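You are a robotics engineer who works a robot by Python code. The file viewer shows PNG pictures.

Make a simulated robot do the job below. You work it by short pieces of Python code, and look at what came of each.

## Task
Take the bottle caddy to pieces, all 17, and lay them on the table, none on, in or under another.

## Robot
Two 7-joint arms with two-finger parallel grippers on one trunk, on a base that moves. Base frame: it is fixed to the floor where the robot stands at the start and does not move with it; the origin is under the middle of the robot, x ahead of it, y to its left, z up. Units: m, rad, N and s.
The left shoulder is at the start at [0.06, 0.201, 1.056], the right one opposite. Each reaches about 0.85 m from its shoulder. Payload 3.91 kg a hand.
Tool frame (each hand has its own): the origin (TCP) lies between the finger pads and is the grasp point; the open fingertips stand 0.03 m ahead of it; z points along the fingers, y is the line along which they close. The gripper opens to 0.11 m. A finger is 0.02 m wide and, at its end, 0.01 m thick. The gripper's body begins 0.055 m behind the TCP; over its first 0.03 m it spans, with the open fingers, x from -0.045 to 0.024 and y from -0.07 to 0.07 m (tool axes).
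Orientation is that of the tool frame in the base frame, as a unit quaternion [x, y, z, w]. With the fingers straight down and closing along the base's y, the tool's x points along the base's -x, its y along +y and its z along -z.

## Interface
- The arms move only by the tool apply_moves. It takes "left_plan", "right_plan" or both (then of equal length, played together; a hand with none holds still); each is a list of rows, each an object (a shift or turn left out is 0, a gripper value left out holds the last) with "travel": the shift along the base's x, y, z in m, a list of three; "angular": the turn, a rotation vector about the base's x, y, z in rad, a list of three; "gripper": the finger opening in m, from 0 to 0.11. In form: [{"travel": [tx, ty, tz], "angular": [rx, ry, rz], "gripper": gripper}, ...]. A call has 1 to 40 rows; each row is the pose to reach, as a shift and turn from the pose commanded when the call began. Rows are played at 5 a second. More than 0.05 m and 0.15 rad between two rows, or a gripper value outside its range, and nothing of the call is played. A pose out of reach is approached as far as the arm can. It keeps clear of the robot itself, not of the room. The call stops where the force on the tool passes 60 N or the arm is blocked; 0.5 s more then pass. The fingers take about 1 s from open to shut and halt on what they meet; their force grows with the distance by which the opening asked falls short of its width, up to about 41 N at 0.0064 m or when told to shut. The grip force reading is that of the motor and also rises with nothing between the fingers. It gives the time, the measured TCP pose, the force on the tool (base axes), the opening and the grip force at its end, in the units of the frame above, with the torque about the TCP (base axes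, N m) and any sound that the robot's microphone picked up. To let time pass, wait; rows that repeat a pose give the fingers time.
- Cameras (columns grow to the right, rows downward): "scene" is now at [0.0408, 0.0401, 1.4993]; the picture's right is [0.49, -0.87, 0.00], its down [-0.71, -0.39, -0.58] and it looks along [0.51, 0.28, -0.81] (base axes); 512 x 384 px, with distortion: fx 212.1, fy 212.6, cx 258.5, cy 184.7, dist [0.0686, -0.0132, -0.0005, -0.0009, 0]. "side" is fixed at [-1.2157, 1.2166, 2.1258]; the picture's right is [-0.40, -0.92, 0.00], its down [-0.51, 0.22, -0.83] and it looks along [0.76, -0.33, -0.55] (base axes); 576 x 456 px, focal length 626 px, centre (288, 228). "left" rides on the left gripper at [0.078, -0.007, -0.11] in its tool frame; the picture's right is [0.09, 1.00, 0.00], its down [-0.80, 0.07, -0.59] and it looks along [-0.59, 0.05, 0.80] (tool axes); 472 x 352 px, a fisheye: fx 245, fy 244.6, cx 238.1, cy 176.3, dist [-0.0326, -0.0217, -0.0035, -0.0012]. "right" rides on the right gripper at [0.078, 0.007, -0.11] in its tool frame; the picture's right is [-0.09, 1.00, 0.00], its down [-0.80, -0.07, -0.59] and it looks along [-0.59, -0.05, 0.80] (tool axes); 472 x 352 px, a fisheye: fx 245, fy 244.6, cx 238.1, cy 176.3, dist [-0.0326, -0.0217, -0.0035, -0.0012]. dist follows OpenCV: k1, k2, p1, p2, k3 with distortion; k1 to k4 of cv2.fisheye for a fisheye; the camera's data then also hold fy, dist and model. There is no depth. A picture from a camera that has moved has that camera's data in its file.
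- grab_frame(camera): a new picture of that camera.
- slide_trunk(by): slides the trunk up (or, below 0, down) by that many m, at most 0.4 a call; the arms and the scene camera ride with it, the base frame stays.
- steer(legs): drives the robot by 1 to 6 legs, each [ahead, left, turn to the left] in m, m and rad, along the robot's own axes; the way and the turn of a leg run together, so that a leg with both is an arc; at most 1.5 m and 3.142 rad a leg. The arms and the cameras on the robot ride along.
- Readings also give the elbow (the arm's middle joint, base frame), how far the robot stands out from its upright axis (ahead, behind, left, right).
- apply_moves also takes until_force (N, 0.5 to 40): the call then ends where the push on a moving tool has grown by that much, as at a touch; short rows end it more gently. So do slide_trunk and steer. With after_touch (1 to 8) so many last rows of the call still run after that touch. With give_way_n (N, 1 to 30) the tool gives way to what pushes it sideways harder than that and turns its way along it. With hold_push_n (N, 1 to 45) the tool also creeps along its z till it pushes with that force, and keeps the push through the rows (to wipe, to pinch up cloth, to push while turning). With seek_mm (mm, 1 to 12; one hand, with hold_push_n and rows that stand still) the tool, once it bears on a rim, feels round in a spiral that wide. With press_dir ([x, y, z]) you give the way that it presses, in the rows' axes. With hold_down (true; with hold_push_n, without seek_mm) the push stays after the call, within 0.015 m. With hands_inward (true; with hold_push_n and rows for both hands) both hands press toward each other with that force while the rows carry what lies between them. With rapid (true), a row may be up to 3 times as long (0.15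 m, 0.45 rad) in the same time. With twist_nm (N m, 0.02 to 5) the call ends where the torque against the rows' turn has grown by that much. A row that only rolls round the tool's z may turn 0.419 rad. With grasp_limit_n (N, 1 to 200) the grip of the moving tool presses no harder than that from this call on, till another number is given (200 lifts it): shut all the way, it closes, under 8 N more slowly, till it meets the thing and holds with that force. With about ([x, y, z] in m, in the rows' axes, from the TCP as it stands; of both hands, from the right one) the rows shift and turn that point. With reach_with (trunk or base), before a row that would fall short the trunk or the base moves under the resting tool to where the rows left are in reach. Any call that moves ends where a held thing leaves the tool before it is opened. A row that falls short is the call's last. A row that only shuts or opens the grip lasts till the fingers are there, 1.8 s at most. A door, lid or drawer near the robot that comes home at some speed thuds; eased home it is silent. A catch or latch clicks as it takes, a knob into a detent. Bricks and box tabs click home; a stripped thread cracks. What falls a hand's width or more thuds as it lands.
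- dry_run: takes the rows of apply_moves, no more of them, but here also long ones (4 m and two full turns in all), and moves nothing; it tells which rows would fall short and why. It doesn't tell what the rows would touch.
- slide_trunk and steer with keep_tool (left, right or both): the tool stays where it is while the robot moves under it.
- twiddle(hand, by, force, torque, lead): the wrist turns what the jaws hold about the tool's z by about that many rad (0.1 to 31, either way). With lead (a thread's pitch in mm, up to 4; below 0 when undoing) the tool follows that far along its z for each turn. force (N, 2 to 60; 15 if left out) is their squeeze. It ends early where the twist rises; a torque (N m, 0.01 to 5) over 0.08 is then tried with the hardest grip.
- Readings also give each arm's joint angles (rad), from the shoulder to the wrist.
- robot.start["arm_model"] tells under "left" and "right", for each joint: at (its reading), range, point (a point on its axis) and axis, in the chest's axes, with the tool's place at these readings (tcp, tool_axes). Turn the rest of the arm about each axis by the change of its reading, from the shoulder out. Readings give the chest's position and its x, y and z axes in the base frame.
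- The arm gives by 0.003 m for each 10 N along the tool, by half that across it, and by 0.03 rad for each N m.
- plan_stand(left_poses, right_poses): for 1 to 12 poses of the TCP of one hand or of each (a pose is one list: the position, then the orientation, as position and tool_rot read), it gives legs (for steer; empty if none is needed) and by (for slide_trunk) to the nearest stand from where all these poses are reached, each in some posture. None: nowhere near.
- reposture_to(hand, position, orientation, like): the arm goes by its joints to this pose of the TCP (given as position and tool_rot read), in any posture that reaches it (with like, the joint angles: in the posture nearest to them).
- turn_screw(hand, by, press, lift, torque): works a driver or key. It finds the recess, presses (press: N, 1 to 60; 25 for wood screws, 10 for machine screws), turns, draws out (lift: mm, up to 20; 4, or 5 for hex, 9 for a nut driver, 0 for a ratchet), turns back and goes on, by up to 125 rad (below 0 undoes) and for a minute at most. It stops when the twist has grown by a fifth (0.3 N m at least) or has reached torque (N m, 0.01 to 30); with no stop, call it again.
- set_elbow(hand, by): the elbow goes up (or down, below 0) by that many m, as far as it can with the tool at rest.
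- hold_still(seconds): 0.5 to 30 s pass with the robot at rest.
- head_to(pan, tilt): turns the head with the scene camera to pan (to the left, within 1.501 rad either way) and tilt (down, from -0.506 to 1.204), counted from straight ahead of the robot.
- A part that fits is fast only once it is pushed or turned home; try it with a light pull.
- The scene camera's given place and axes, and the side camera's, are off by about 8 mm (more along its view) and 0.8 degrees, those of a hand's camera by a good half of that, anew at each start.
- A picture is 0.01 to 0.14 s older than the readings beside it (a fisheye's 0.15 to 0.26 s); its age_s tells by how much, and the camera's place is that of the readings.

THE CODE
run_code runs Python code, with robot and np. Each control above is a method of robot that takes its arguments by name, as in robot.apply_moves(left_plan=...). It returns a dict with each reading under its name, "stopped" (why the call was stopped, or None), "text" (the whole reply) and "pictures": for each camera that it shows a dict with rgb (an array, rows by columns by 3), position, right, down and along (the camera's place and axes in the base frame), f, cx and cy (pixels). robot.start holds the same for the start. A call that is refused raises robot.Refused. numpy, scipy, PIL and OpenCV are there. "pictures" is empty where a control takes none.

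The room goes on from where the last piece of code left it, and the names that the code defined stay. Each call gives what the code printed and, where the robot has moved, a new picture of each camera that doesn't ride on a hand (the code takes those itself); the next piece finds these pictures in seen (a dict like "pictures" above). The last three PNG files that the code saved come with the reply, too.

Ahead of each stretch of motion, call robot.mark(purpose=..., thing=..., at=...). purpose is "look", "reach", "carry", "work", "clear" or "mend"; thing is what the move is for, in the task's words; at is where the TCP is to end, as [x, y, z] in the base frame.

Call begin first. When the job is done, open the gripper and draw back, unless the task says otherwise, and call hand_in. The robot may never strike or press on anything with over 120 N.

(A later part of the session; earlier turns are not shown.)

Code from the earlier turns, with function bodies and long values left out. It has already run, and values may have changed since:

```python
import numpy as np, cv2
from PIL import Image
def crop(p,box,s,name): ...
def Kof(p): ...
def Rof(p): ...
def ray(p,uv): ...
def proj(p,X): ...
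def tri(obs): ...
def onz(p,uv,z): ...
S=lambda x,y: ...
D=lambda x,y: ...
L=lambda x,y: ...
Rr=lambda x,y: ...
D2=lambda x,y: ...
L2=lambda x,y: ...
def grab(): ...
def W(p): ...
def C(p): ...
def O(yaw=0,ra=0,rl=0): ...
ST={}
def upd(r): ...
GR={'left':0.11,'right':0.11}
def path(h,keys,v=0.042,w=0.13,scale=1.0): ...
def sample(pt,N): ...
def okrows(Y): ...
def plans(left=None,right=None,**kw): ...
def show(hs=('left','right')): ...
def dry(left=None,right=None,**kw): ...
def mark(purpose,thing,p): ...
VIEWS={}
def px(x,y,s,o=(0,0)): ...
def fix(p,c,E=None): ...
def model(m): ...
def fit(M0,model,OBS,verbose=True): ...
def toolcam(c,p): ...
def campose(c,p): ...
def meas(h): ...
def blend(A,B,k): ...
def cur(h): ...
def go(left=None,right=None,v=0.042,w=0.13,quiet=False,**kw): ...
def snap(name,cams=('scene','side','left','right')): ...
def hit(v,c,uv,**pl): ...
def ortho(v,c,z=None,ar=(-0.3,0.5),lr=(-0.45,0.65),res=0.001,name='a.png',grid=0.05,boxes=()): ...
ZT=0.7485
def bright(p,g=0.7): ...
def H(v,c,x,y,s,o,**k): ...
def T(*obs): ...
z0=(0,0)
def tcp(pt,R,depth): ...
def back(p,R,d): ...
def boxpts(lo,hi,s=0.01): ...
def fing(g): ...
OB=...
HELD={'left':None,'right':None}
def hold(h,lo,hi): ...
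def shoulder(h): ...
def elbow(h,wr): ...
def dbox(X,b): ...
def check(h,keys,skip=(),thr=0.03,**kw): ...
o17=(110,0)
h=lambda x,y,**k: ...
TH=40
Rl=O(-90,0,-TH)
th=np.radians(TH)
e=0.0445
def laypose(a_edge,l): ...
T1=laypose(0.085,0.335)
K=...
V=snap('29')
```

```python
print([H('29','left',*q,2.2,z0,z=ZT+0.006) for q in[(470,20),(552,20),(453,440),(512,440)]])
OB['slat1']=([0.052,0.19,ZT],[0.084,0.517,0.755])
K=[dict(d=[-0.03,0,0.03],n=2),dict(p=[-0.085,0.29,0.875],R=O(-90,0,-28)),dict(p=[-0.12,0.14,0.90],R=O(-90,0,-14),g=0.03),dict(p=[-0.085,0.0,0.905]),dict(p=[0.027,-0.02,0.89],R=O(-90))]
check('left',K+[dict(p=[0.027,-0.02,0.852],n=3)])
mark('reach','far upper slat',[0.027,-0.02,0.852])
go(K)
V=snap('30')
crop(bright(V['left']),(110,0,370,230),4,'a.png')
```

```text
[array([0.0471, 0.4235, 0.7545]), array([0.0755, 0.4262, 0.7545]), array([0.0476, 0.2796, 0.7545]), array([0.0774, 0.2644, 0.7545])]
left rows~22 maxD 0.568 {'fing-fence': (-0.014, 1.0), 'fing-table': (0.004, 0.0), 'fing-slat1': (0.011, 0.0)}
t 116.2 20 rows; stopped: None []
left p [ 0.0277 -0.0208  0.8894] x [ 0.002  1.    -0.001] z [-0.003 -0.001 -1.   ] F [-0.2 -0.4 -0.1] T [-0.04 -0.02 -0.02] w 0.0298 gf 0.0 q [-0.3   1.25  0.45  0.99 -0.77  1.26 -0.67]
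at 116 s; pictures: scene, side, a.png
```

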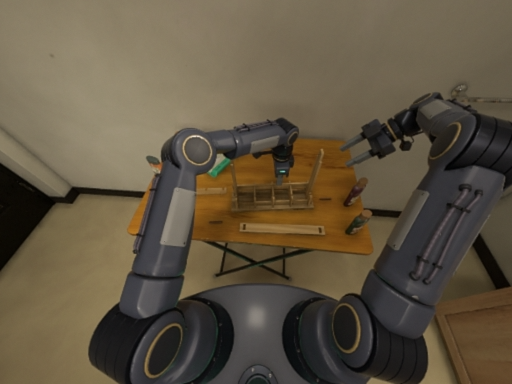

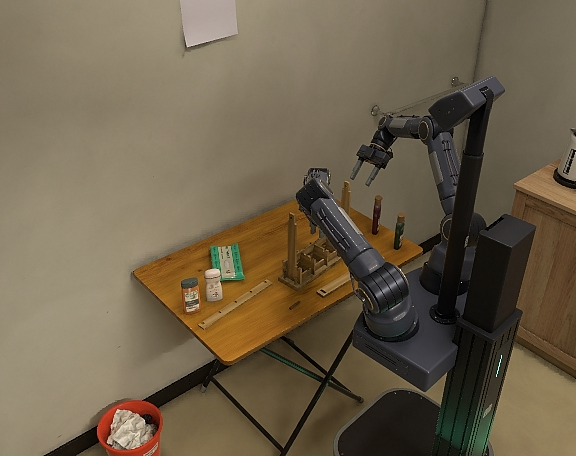

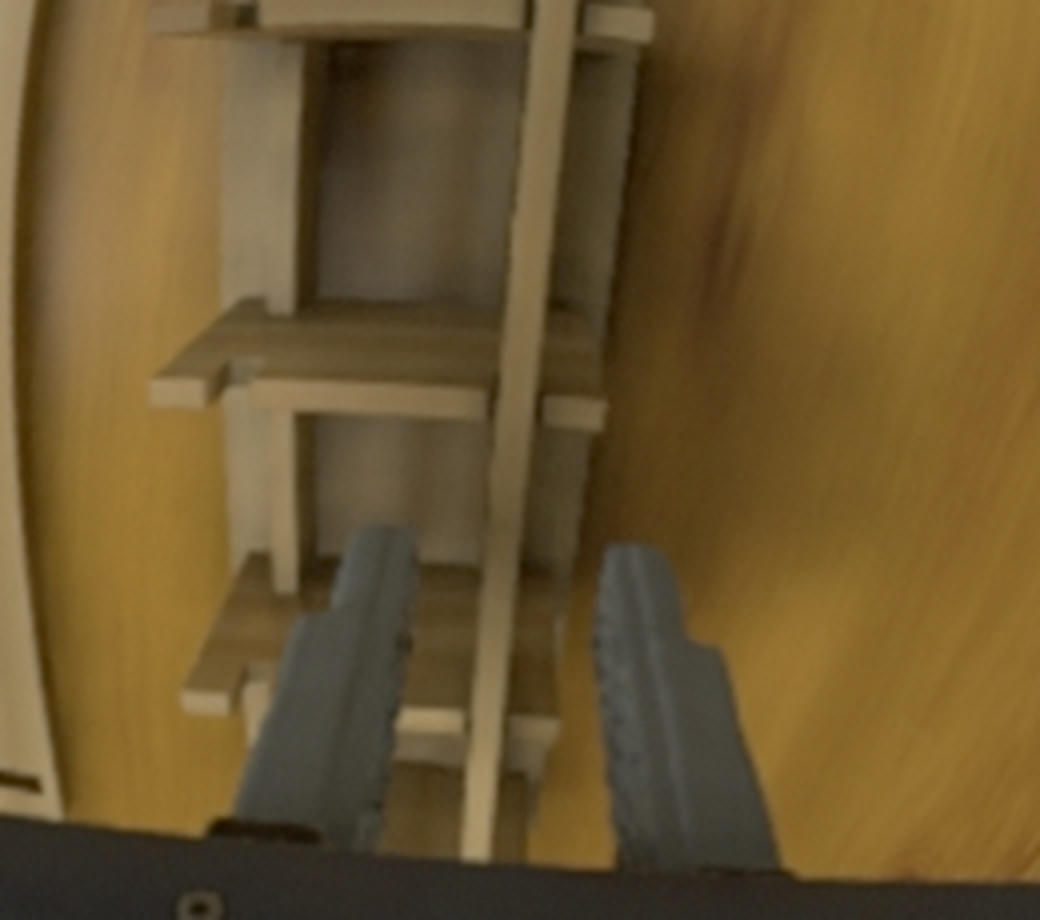

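```python
h=lambda x,y,**k:H('30','left',x,y,4,o17,**k)
print('far',[h(*q,z=0.836) for q in[(536,10),(576,10),(497,420),(533,420),(462,850),(489,850)]])
print('low near',[h(*q,z=0.794) for q in[(270,300),(297,300),(272,585),(297,585)]])
go([dict(p=[0.027,-0.02,0.852],n=3)])
go([dict(g=0.0,n=1)],grasp_limit_n=25)
if 0.004<ST['left_grip_width']<0.009:
    mark('work','far upper slat',[0.027,-0.02,0.885])
    go([dict(d=[0,0,0.028],n=4)],until_force=5)
hold('left',[0.024,-0.161,0.834],[0.03,0.162,0.864])
T1=laypose(0.03,0.335)
K=[dict(d=[0,0,0.02],n=1.2),dict(p=[0.045,-0.01,1.0]),dict(p=[0.052,0.10,1.035]),dict(p=[0.052,0.25,1.03],R=O(-90,0,-5)),dict(p=[0.04,0.34,0.96],R=O(-90,0,-20)),dict(p=T1+[-0.004,0.002,0.04],R=Rl),dict(p=T1+[0,0,0.011],n=2)]
check('left',K); dry(K)
V=snap('31',('side','scene'))
crop(V['side'],(250,160,400,310),6,'c.png')
```

```text
far [array([0.0241, 0.0737, 0.836 ]), array([0.0303, 0.0744, 0.836 ]), array([2.41e-02, 1.00e-04, 8.36e-01]), array([3.04e-02, 7.00e-04, 8.36e-01]), array([ 0.024 , -0.1058,  0.836 ]), array([ 0.0304, -0.1051,  0.836 ])]
low near [array([-0.0268,  0.01  ,  0.794 ]), array([-0.0207,  0.0101,  0.794 ]), array([-0.0278, -0.0622,  0.794 ]), array([-0.0215, -0.0618,  0.794 ])]
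t 117.2 3 rows; stopped: None []
left p [ 0.027  -0.0205  0.8522] x [ 0.003  1.    -0.003] z [-0.005 -0.003 -1.   ] F [-0.5 -0.4 -0.2] T [-0.02 -0.01  0.  ] w 0.0298 gf 0.0 q [-0.29  1.29  0.43  1.02 -0.79  1.18 -0.65]
t 119.7 1 rows; stopped: None []
left p [ 0.0267 -0.0209  0.8522] x [ 0.003  1.    -0.002] z [-0.004 -0.002 -1.   ] F [-0.3 -1.3  2.3] T [ 0.01 -0.03  0.02] w 0.0048 gf 24.9 q [-0.3   1.29  0.42  1.02 -0.79  1.18 -0.65]
t 121.4 4 rows; stopped: None []
left p [ 0.0269 -0.0207  0.8803] x [ 0.003  1.    -0.001] z [-0.004 -0.001 -1.   ] F [-0.6 -0.3  0.3] T [ 0.01 -0.   -0.01] w 0.0048 gf 25.2 q [-0.29  1.25  0.47  1.02 -0.8   1.24 -0.65]
left rows~23 maxD 0.597 {'held-fence': (-0.002, 0.0), 'held-postR': (0.002, 0.0), 'held-postL': (0.004, 0.0), 'held-table': (0.009, 1.0), 'fing-fence': (0.014, 0.0), 'fing-postL': (0.016, 0.43), 'fing-table': (0.018, 1.0), 'held-slat1': (0.019, 1.0), 'held-base': (0.028, 1.0)}
24 rows; every row is in reach
at 121 s; pictures: scene, side, c.png
```

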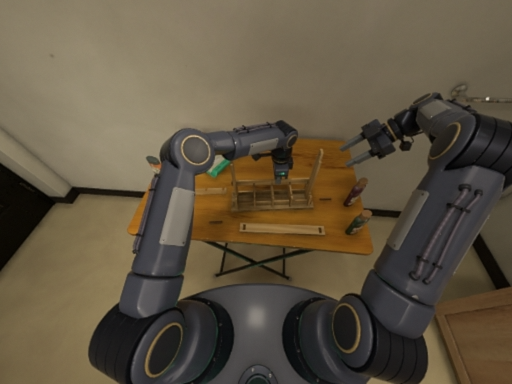

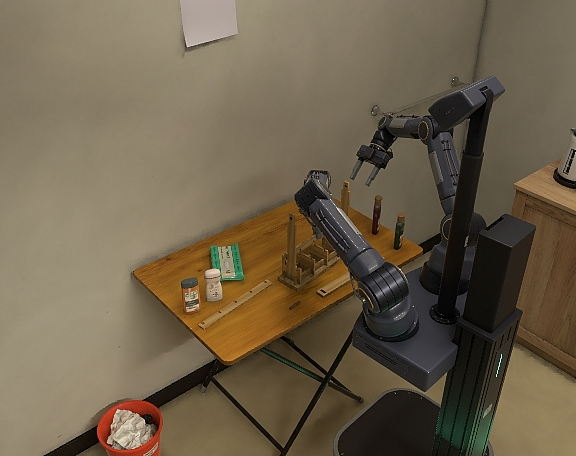

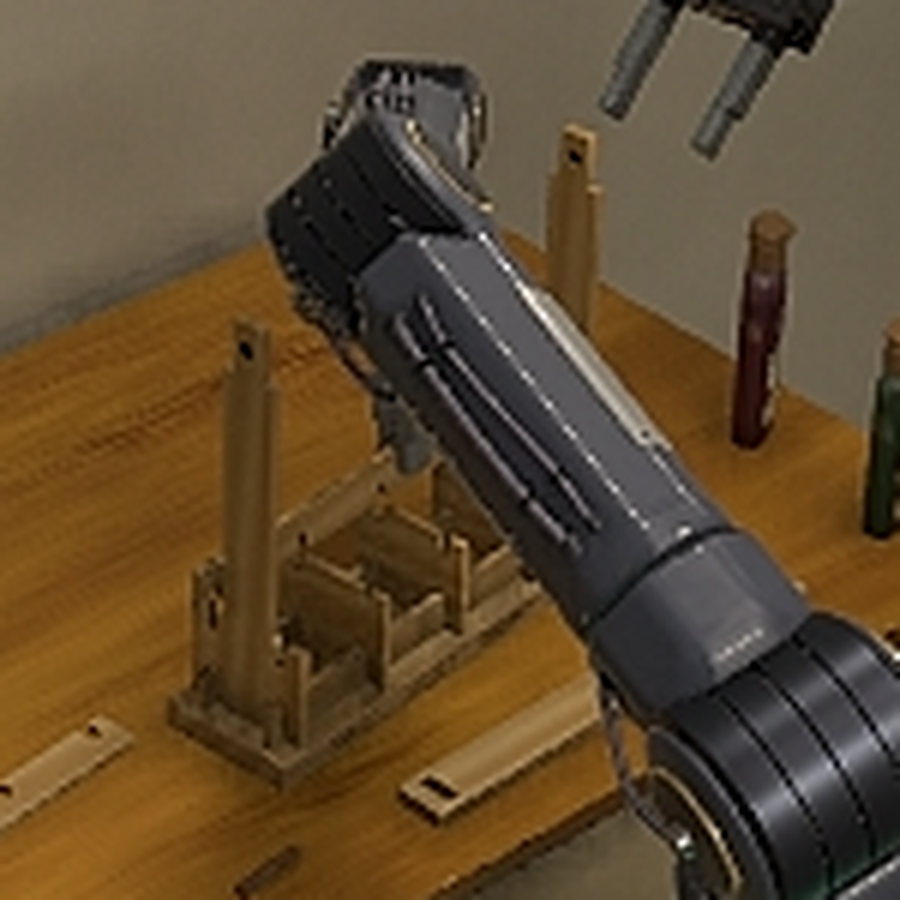

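```python
K=[dict(d=[0.003,0,0.02],n=1.2),dict(p=[0.05,-0.012,1.0]),dict(p=[0.056,0.10,1.04]),dict(p=[0.056,0.25,1.035],R=O(-90,0,-5)),dict(p=[0.045,0.34,0.96],R=O(-90,0,-20)),dict(p=T1+[-0.004,0.002,0.04],R=Rl),dict(p=T1+[0,0,0.011],n=2)]
mark('carry','far upper slat',T1)
go(K)
go([dict(p=T1+[0,0,-0.006],n=3)],until_force=2.0)
V=snap('32')
crop(bright(V['left']),(0,0,472,352),2.2,'a.png')
crop(V['side'],(160,200,380,360),5,'c.png')
```

```text
t 127.0 24 rows; stopped: None []
left p [0.001  0.3357 0.7961] x [-0.  1. -0.] z [ 0.643 -0.    -0.766] F [0.9 0.  0. ] T [ 0.01 -0.01 -0.01] w 0.0048 gf 25.0 q [ 0.66  0.89  0.43  2.03 -2.68  0.61  0.47]
t 128.3 3 rows; stopped: stopped in row 3 (left hand): the force on the tool changed by as much as was asked; the commanded pose now lies on the row's line, as far along as the tool got ["stopped in row 3 (left hand): the force on the tool changed by as much as was asked; the commanded pose now lies on the row's line, as far along as the tool got"]
left p [0.0009 0.3371 0.7856] x [-0.     1.    -0.001] z [ 0.643 -0.001 -0.766] F [ 0.8 -1.  -0.1] T [-0.02  0.01  0.05] w 0.0048 gf 25.1 q [ 0.67  0.92  0.43  2.02 -2.7   0.62  0.47]
at 128 s; pictures: scene, side, a.png, c.png
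```

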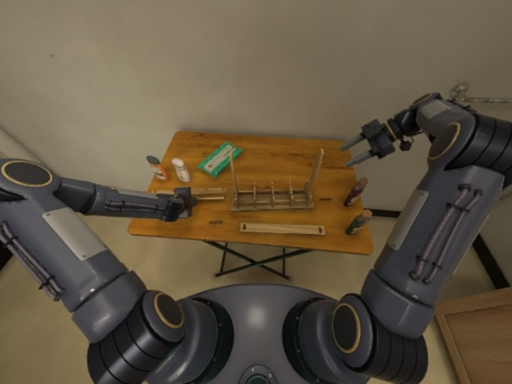

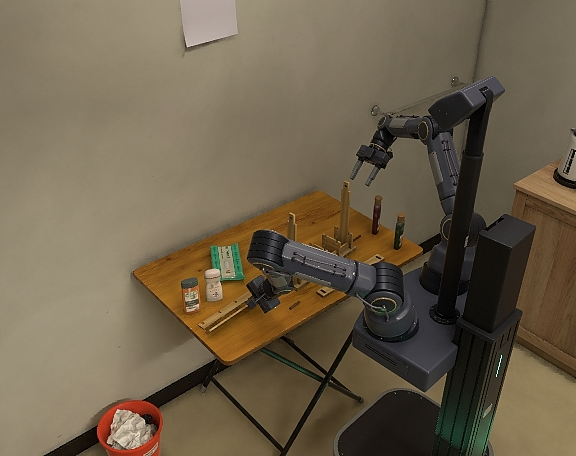

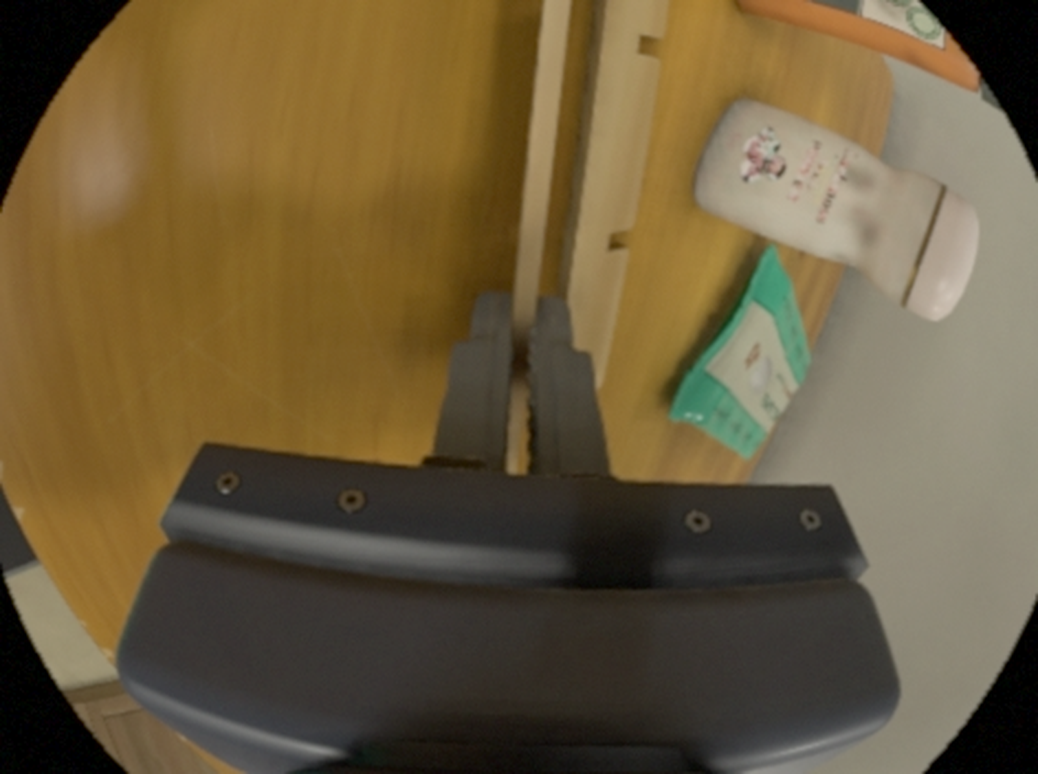

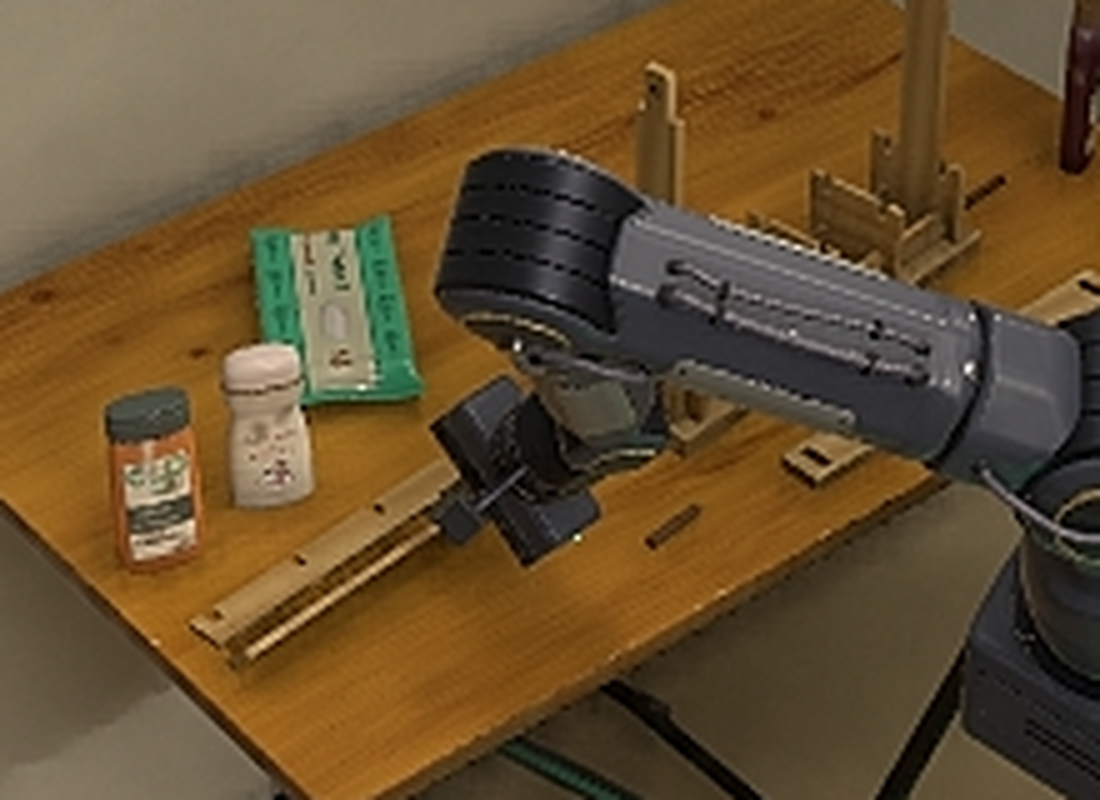

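```python
mark('clear','far upper slat',[-0.013,0.336,0.797])
GR['left']=0.0055; HELD['left']=None
go([dict(d=[-0.014,0,0.0122],g=0.045,n=5)])
V=snap('33')
crop(bright(V['left']),(0,0,472,352),2.2,'a.png')
crop(bright(V['right']),(180,0,300,220),5,'c.png')
crop(V['scene'],(215,140,335,225),9,'b.png')
```

```text
t 130.5 5 rows; stopped: None []
left p [-0.0134  0.3372  0.7974] x [-0.  1. -0.] z [ 0.643 -0.    -0.766] F [-0.2  0.8  0.1] T [-0.02  0.01  0.02] w 0.0453 gf 0.1 q [ 0.68  0.88  0.44  2.08 -2.7   0.64  0.48]
at 131 s; pictures: scene, side, a.png, c.png, b.png
```

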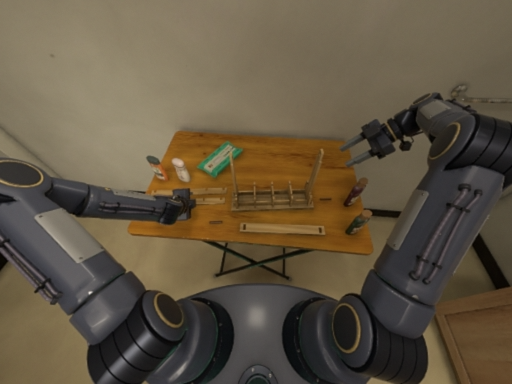

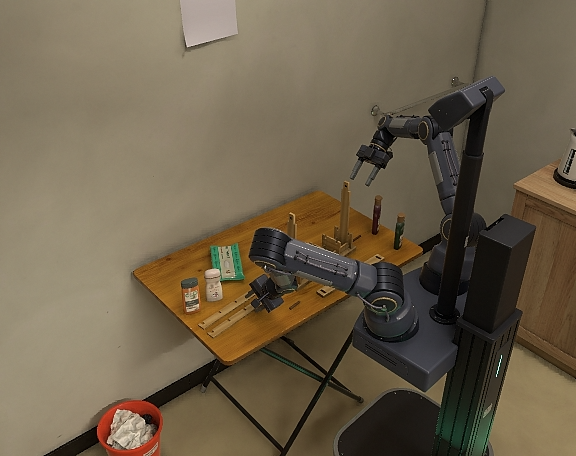

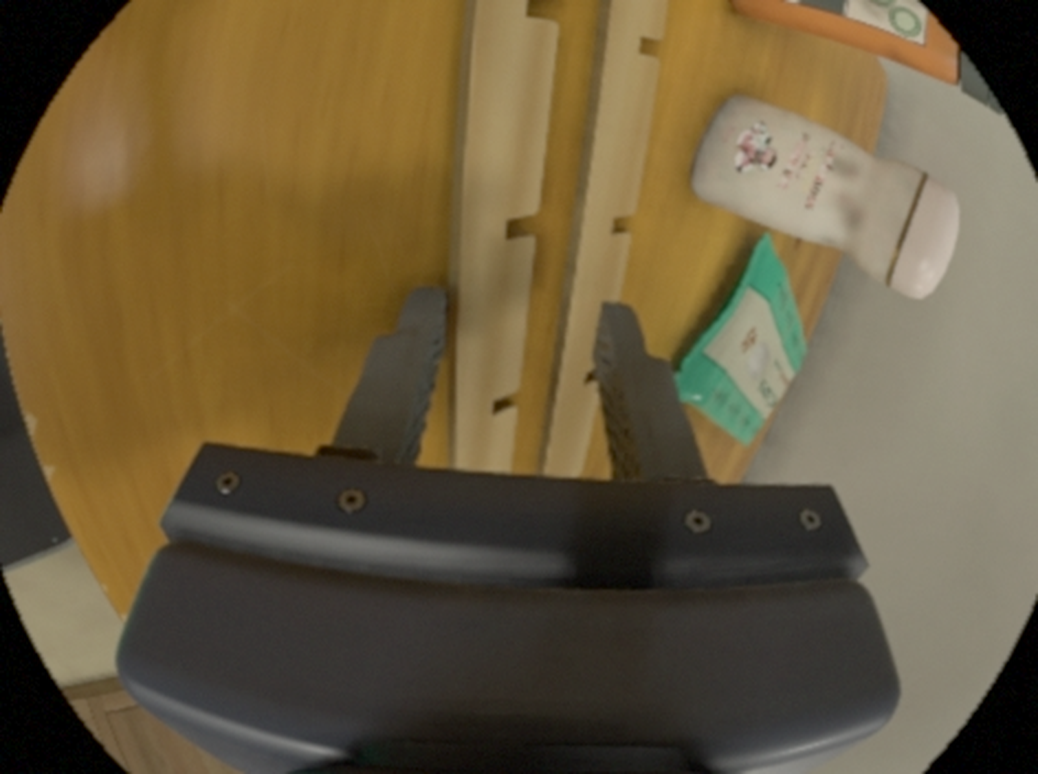

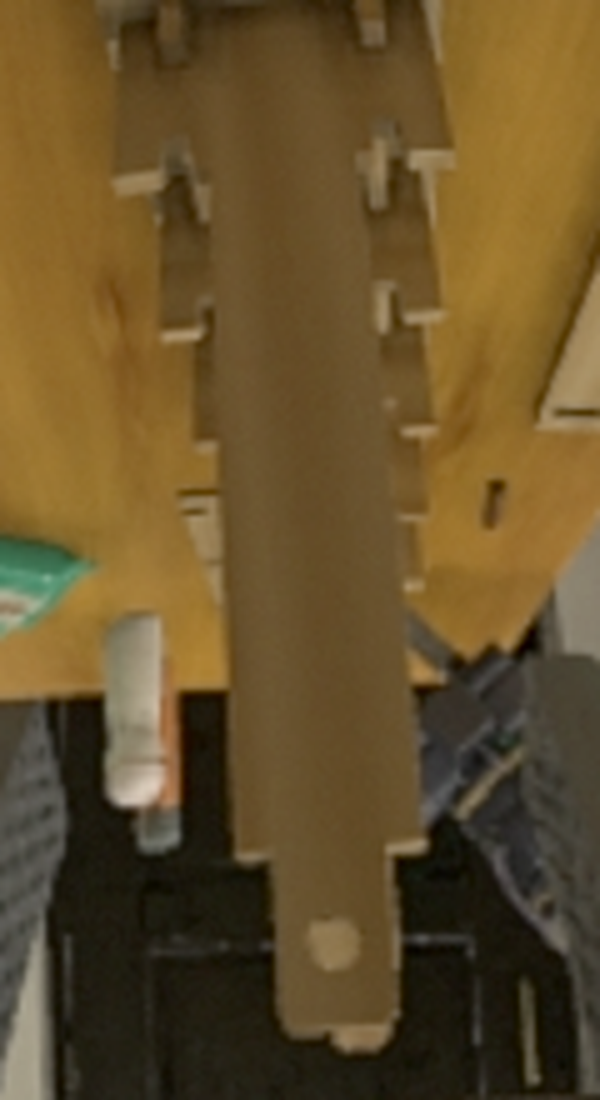

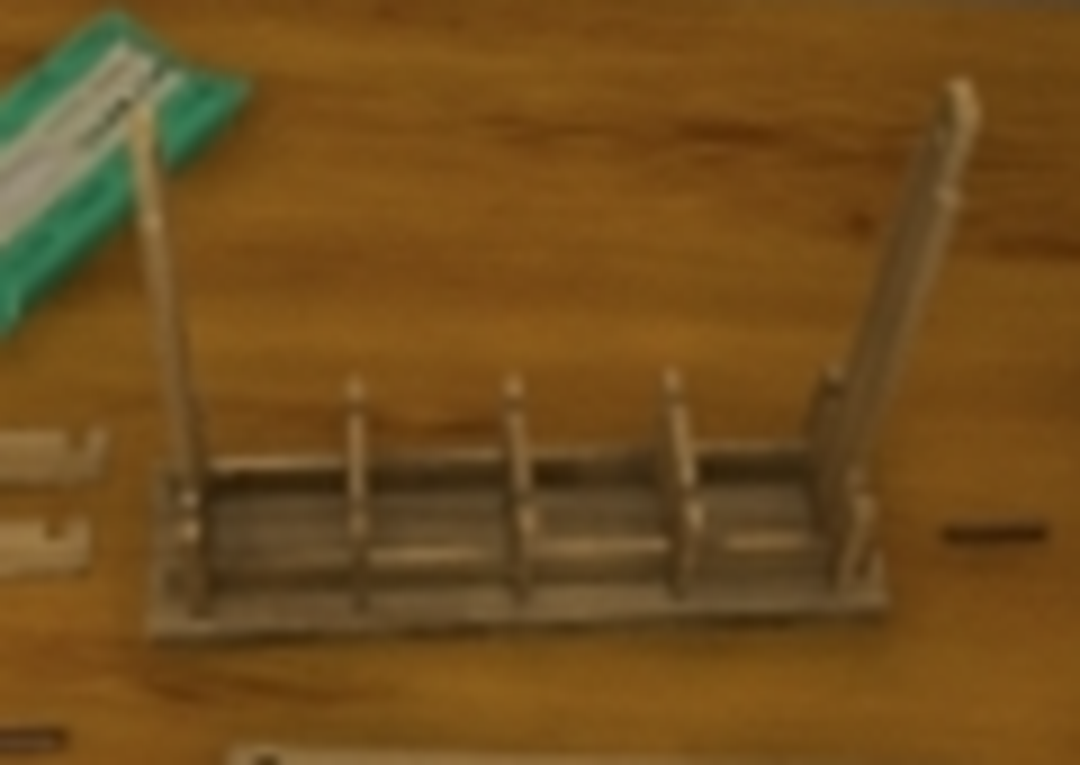

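```python
oS=(215,140)
print('L',[H('33','scene',*q,9,oS,a=-0.017) for q in[(152,225),(166,330),(180,430)]])
print('R',[H('33','scene',*q,9,oS,a=-0.017) for q in[(950,195),(915,320),(880,440)]])
print('divs',[H('33','scene',*q,9,oS,z=0.83) for q in[(358,520),(528,515),(696,512),(190,527),(866,503)]])
h=lambda x,y,**k:H('33','right',x,y,5,(180,0),**k)
for l in(-0.148,): print(l,[h(*q,l=l) for q in[(236,855),(427,842),(222,500),(397,500),(210,220),(367,220),(113,180),(455,153),(280,1030),(398,1020)]])
print('slat2',[H('33','left',*q,2.2,z0,z=ZT+0.006) for q in[(477,30),(556,30),(457,440),(513,440)]])
ims=[Image.fromarray(VIEWS[v]['scene']['rgb']).crop((220,143,335,215)).resize((920,576),Image.LANCZOS) for v in('8','33')]
im=Image.new('RGB',(920,1152)); im.paste(ims[0],(0,0)); im.paste(ims[1],(0,576)); im.save('a.png')
```

```text
L [array([-0.017 ,  0.1449,  0.9996]), array([-0.017 ,  0.1455,  0.9398]), array([-0.017 ,  0.1458,  0.8743])]
R [array([-0.017 , -0.1444,  1.0022]), array([-0.017 , -0.1477,  0.9308]), array([-0.017 , -0.1507,  0.8501])]
divs [array([-0.0353,  0.0733,  0.83  ]), array([-3.58e-02,  4.00e-04,  8.30e-01]), array([-0.0372, -0.0717,  0.83  ]), array([-0.0358,  0.145 ,  0.83  ]), array([-0.0356, -0.1452,  0.83  ])]
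-0.148 [array([ 0.0183, -0.148 ,  1.0036]), array([-0.0172, -0.148 ,  1.0035]), array([ 0.0181, -0.148 ,  0.9302]), array([-0.017 , -0.148 ,  0.9332]), array([ 0.0188, -0.148 ,  0.8536]), array([-0.0172, -0.148 ,  0.8577]), array([ 0.042 , -0.148 ,  0.8358]), array([-0.0401, -0.148 ,  0.8362]), array([ 0.0119, -0.148 ,  1.0365]), array([-0.0097, -0.148 ,  1.0359])]
slat2 [array([-0.0028,  0.4226,  0.7545]), array([0.0251, 0.425 , 0.7545]), array([-0.003 ,  0.2802,  0.7545]), array([0.0255, 0.2656, 0.7545])]
at 131 s; pictures: a.png
```

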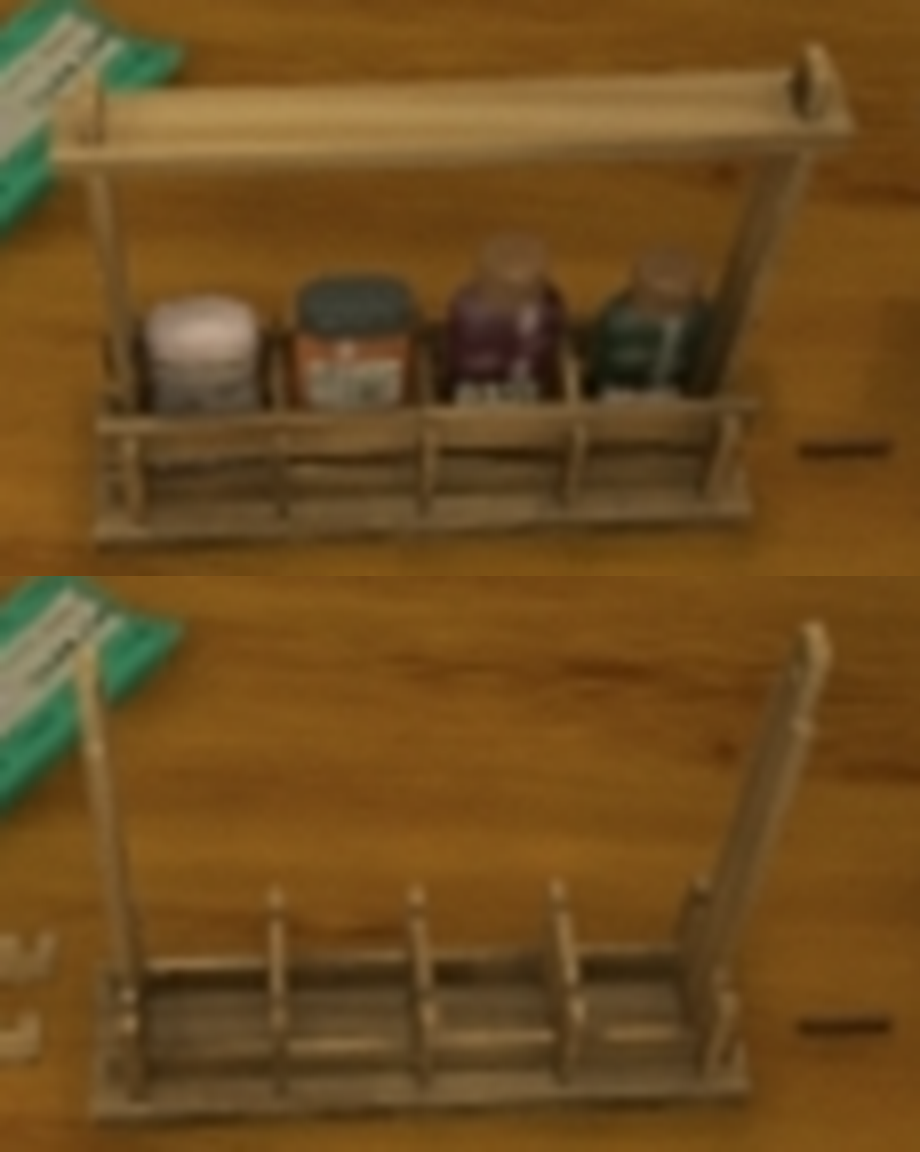

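```python
OB['slat1']=([0.047,0.19,ZT],[0.078,0.517,0.755]); OB['slat2']=([-0.003,0.193,ZT],[0.026,0.52,0.755])
RL=O(-90,-60); GL=np.array([0.0012,0.169,0.93])
RR=O(90,50); GRr=np.array([0.001,-0.168,0.972])
KL=[dict(d=[-0.02,0,0.035],n=2),dict(p=[-0.03,0.30,0.92],R=O(-90,-25,-22),g=0.06),dict(p=back(GL,RL,0.035),R=RL)]
KR=[dict(n=8),dict(p=back(GRr,RR,0.035),R=RR,n=6)]
check('left',KL+[dict(p=GL,n=3)]); check('right',KR+[dict(p=GRr,n=3)]); dry(KL,KR)
```

```text
left rows~18 maxD 0.466 {'fing-table': (0.005, 0.0), 'fing-slat2': (0.009, 0.0), 'fing-postL': (0.011, 0.93)}
right rows~17 maxD 0.555 {'fing-postR': (0.009, 0.9)}
16 rows; every row is in reach
at 131 s; pictures: scene, side
```

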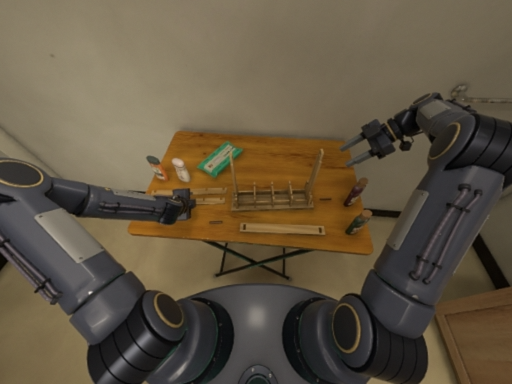

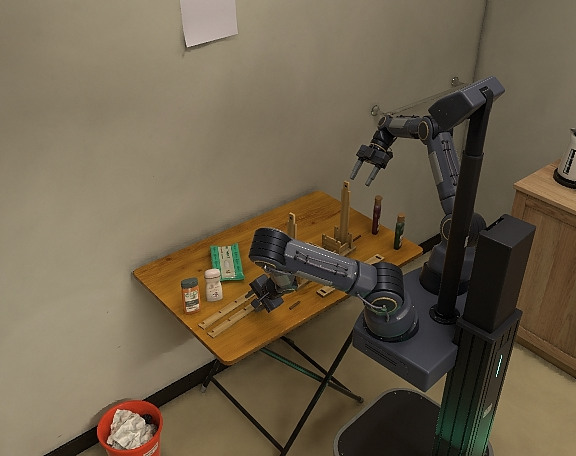

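```python
mark('reach','end posts of the bottle caddy',GL)
go(KL,KR)
V=snap('34')
crop(bright(V['left']),(120,0,360,230),4,'a.png')
crop(bright(V['right']),(120,0,360,230),4,'b.png')
crop(V['scene'],(185,130,375,230),6,'c.png')
```

```text
t 134.2 16 rows; stopped: None []
left p [0.002  0.1989 0.9481] x [-0.001  0.5   -0.866] z [-0.    -0.866 -0.5  ] F [-0.4  0.3  0.9] T [-0.05  0.02 -0.03] w 0.0603 gf 0.0 q [ 0.08  0.78 -0.24  1.54 -2.22 -1.22  0.83]
right p [ 0.0012 -0.1949  0.9948] x [ 0.    -0.643 -0.766] z [ 0.001  0.766 -0.643] F [ 1.   0.5 -0.3] T [ 0.02 -0.01  0.02] w 0.0596 gf 0.1 q [ 0.16  0.74 -0.32  1.24  0.67  1.5  -2.19]
at 134 s; pictures: scene, side, a.png, b.png, c.png
```

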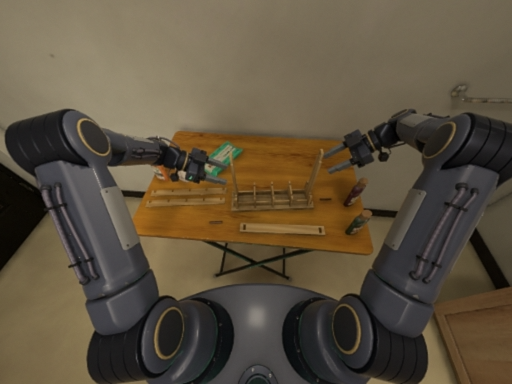

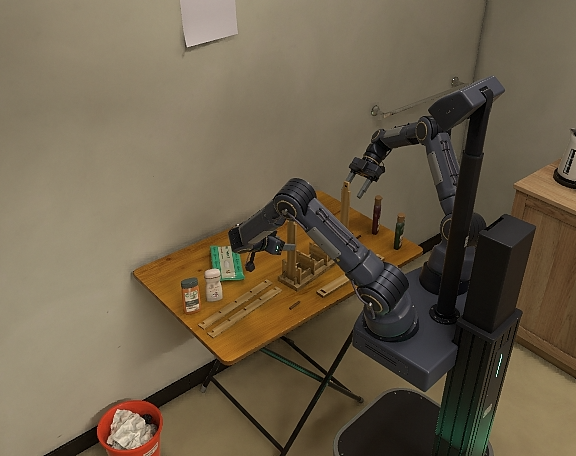

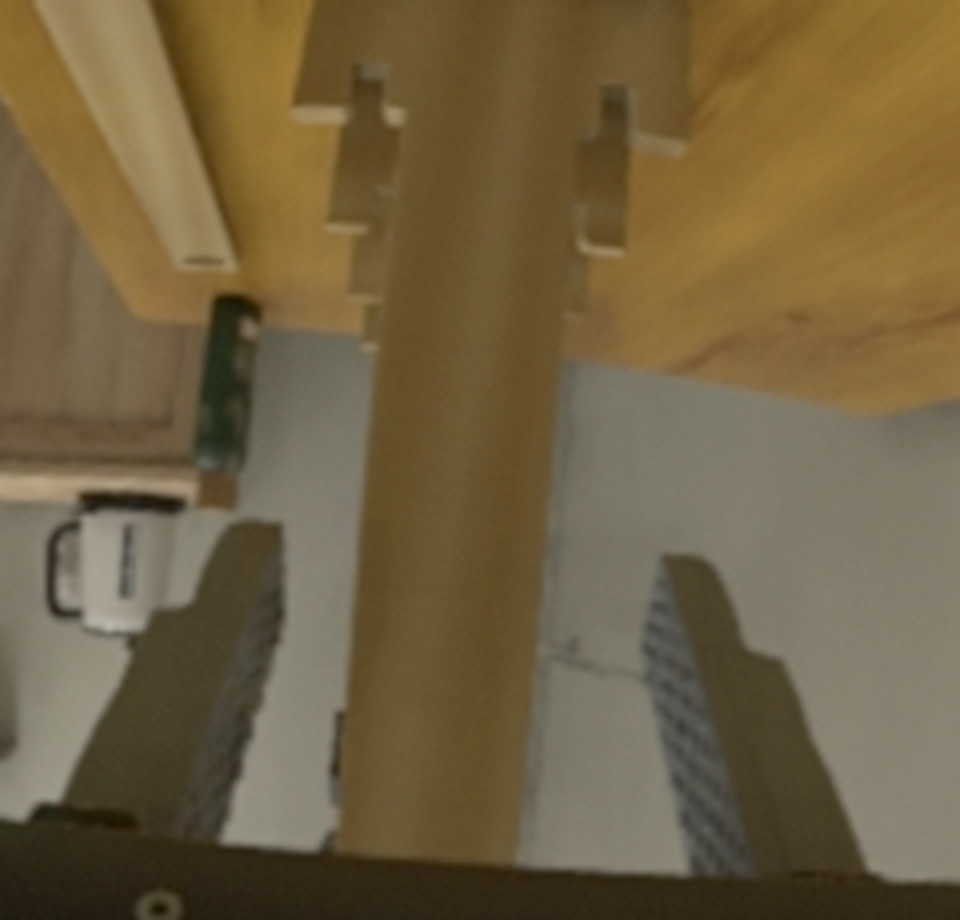

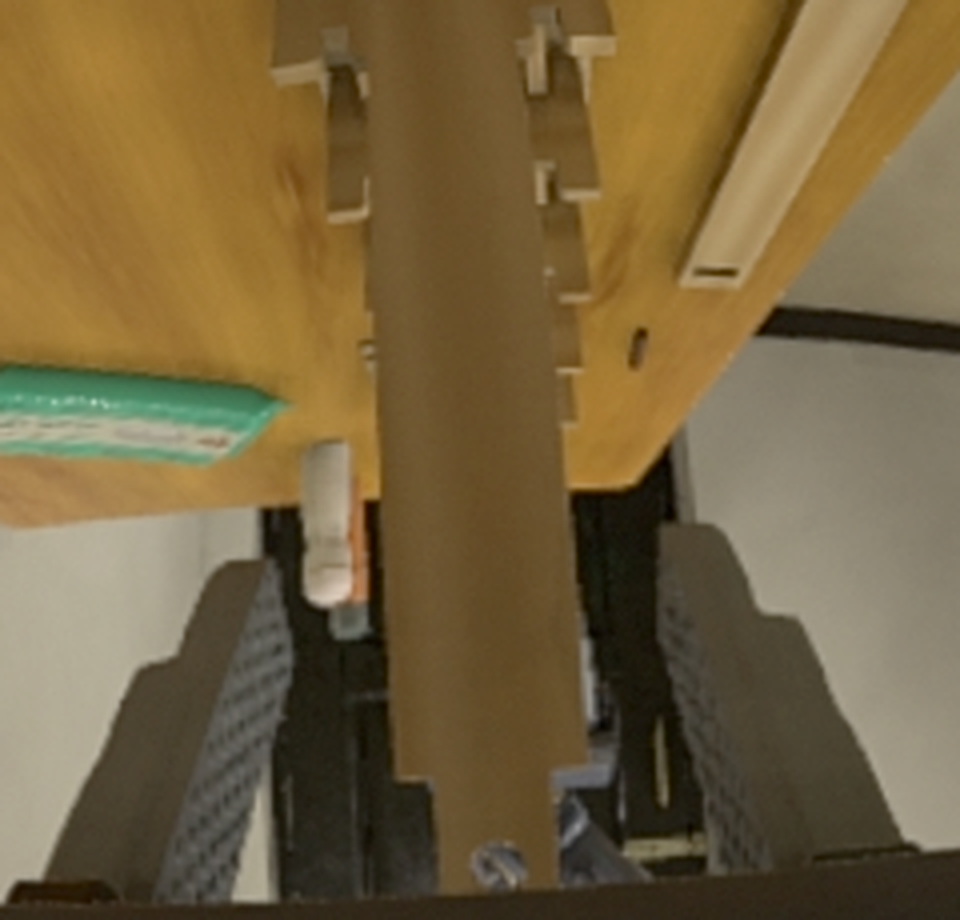

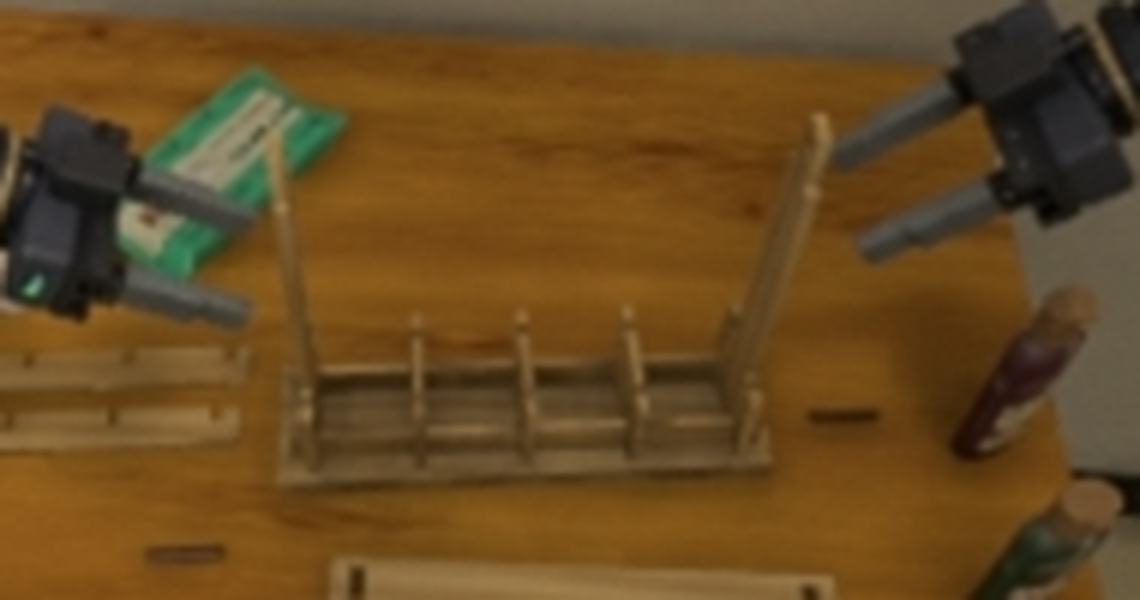

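```python
o34=(120,0)
hl=lambda x,y,**k:H('34','left',x,y,4,o34,**k); hr=lambda x,y,**k:H('34','right',x,y,4,o34,**k)
print('L',[hl(*q,l=0.1485) for q in[(384,300),(564,300),(362,540),(547,540),(340,840),(520,840),(295,105),(686,141)]])
print('R',[hr(*q,l=-0.1485) for q in[(374,300),(550,300),(385,550),(574,550),(396,775),(588,765),(273,67),(614,37)]])
print('tipsL',H('34','scene',250,312,6,(185,130),a=-0.033),'tipsR',H('34','scene',865,248,6,(185,130),a=-0.034))
for h in('left','right'):
    p,R=cur(h); print(back(p,R,-0.03))
```

```text
L [array([-0.0175,  0.1485,  0.8771]), array([0.0172, 0.1485, 0.8738]), array([-0.0173,  0.1485,  0.9248]), array([0.0176, 0.1485, 0.9219]), array([-0.0176,  0.1485,  0.9831]), array([0.0176, 0.1485, 0.9803]), array([-0.041 ,  0.1485,  0.8325]), array([0.0406, 0.1485, 0.8327])]
R [array([ 0.0179, -0.1485,  0.9086]), array([-0.0169, -0.1485,  0.9122]), array([ 0.0178, -0.1485,  0.961 ]), array([-0.0168, -0.1485,  0.9638]), array([ 0.0181, -0.1485,  1.0024]), array([-0.0163, -0.1485,  1.0029]), array([ 0.0407, -0.1485,  0.8367]), array([-0.0394, -0.1485,  0.8376])]
tipsL [-0.033   0.1689  0.932 ] tipsR [-0.034  -0.1766  0.9725]
[0.00249425 0.1723115  0.93297412]
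[ 0.0013175  -0.17188507  0.97560895]
at 134 s; pictures: none, as the robot has not moved
```

```python
GL=np.array([0.0002,0.1675,0.93]); GRr=np.array([0.0007,-0.166,0.972])
go([dict(p=GL,n=3)],[dict(p=GRr,n=3)])
go([dict(g=0.0,n=1)],[dict(g=0.0,n=1)],grasp_limit_n=35)
V=snap('35')
crop(V['scene'],(185,130,375,230),6,'c.png')
crop(bright(V['left']),(120,0,360,230),3,'a.png')
crop(bright(V['right']),(120,0,360,230),3,'b.png')
```

```text
t 135.7 3 rows; stopped: None []
left p [2.000e-04 1.675e-01 9.299e-01] x [-0.002  0.5   -0.866] z [-0.001 -0.866 -0.5  ] F [-0.6  0.2  0.8] T [-0.01 -0.01  0.  ] w 0.0603 gf 0.0 q [ 0.05  0.82 -0.21  1.57 -2.17 -1.14  0.8 ]
right p [ 3.000e-04 -1.664e-01  9.721e-01] x [-0.    -0.643 -0.766] z [ 0.002  0.766 -0.643] F [0.4 0.2 0.4] T [ 0.   -0.04 -0.03] w 0.0596 gf 0.1 q [ 0.13  0.74 -0.3   1.33  0.68  1.4  -2.22]
t 137.1 1 rows; stopped: None []
left p [2.000e-04 1.674e-01 9.297e-01] x [-0.001  0.498 -0.867] z [-0.001 -0.867 -0.498] F [ 0.  -0.7 -0.1] T [-0.04 -0.02 -0.02] w 0.0348 gf 32.2 q [ 0.05  0.83 -0.21  1.57 -2.17 -1.14  0.79]
right p [-3.000e-04 -1.666e-01  9.724e-01] x [-0.001 -0.643 -0.766] z [ 0.002  0.766 -0.643] F [-0.3  0.   2.8] T [-0.04  0.01  0.03] w 0.035 gf 31.5 q [ 0.13  0.75 -0.3   1.32  0.68  1.4  -2.21]
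at 137 s; pictures: scene, side, c.png, a.png, b.png
```

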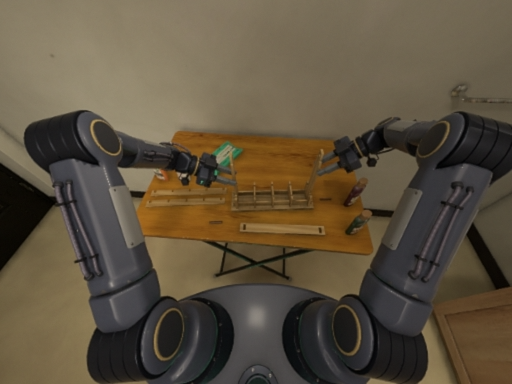

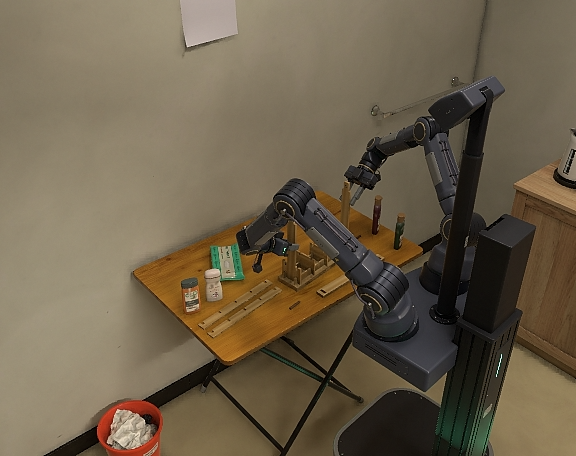

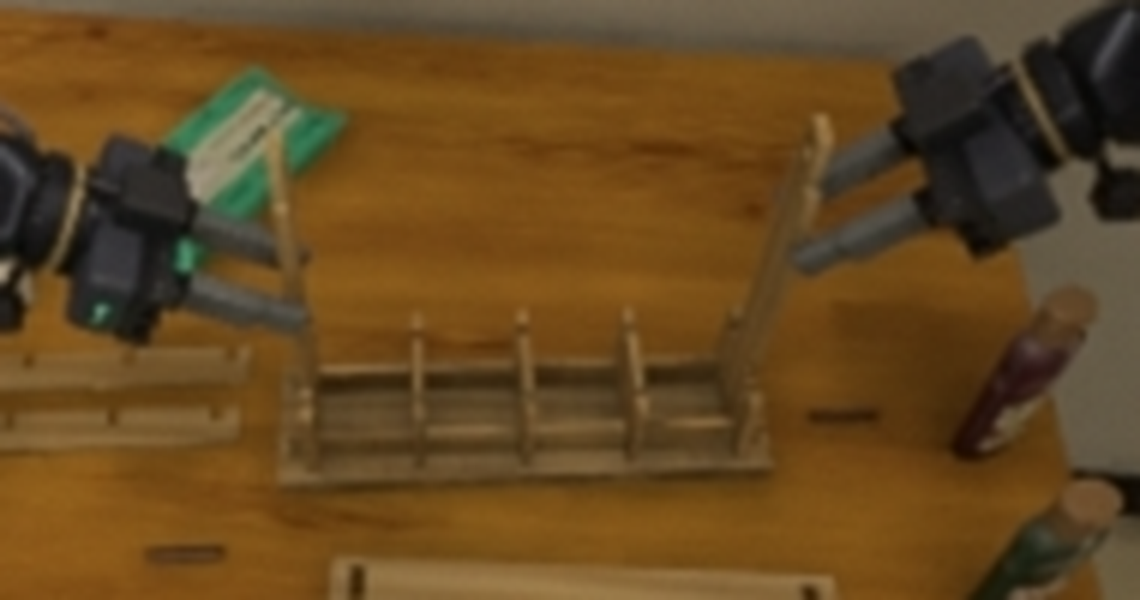

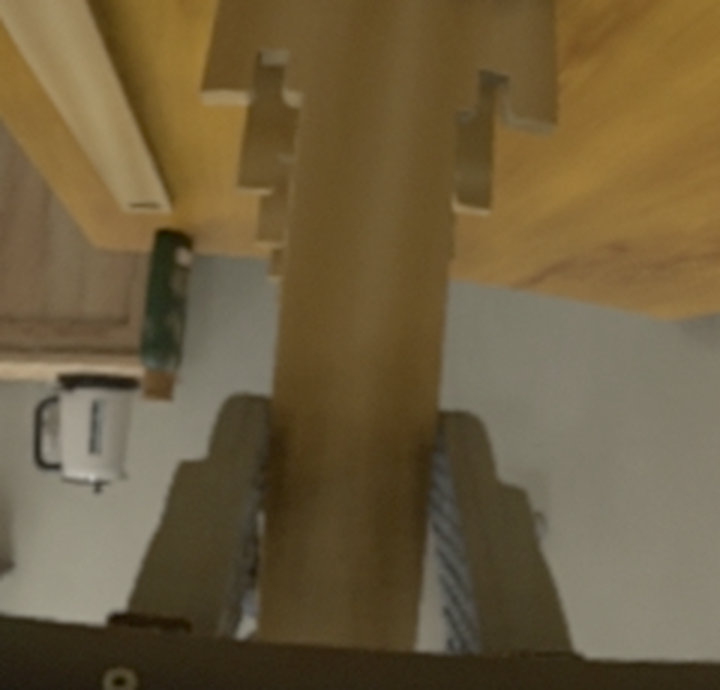

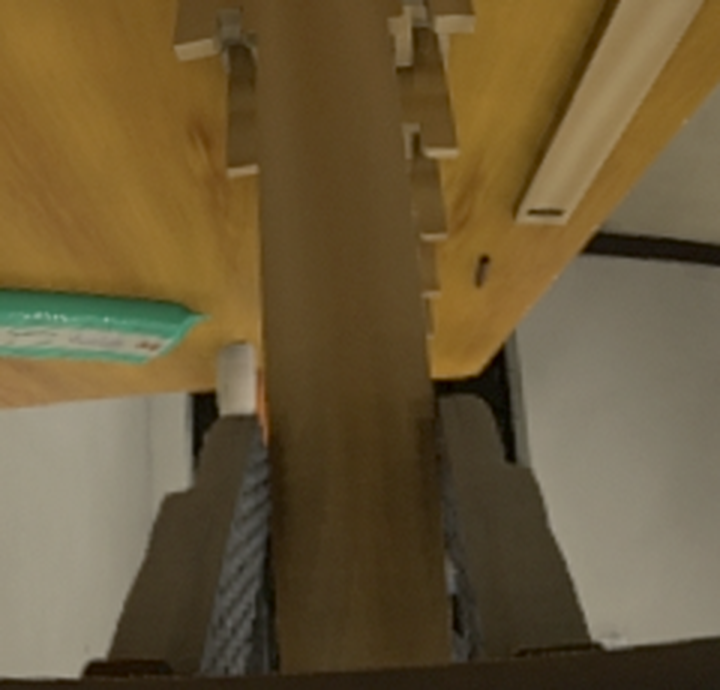

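```python
mark('work','end posts of the bottle caddy',GL+[0,0,0.045])
go([dict(d=[0,0,0.015],n=3)],[dict(d=[0,0,0.015],n=3)],until_force=6)
V=snap('36')
crop(V['scene'],(215,140,335,225),9,'b.png')
crop(V['side'],(260,200,380,300),8,'c.png')
```

```text
t 138.1 3 rows; stopped: None []
left p [4.000e-04 1.673e-01 9.440e-01] x [ 0.     0.498 -0.867] z [-0.002 -0.867 -0.498] F [-0.4  0.2 -3.8] T [ 0.03 -0.   -0.02] w 0.0348 gf 32.9 q [ 0.04  0.79 -0.22  1.57 -2.18 -1.16  0.83]
right p [-4.000e-04 -1.670e-01  9.868e-01] x [-0.002 -0.642 -0.766] z [ 0.001  0.766 -0.642] F [-0.3  0.1 -2. ] T [ 0.06 -0.02 -0.03] w 0.035 gf 31.6 q [ 0.13  0.72 -0.3   1.31  0.68  1.42 -2.18]
at 138 s; pictures: scene, side, b.png, c.png
```

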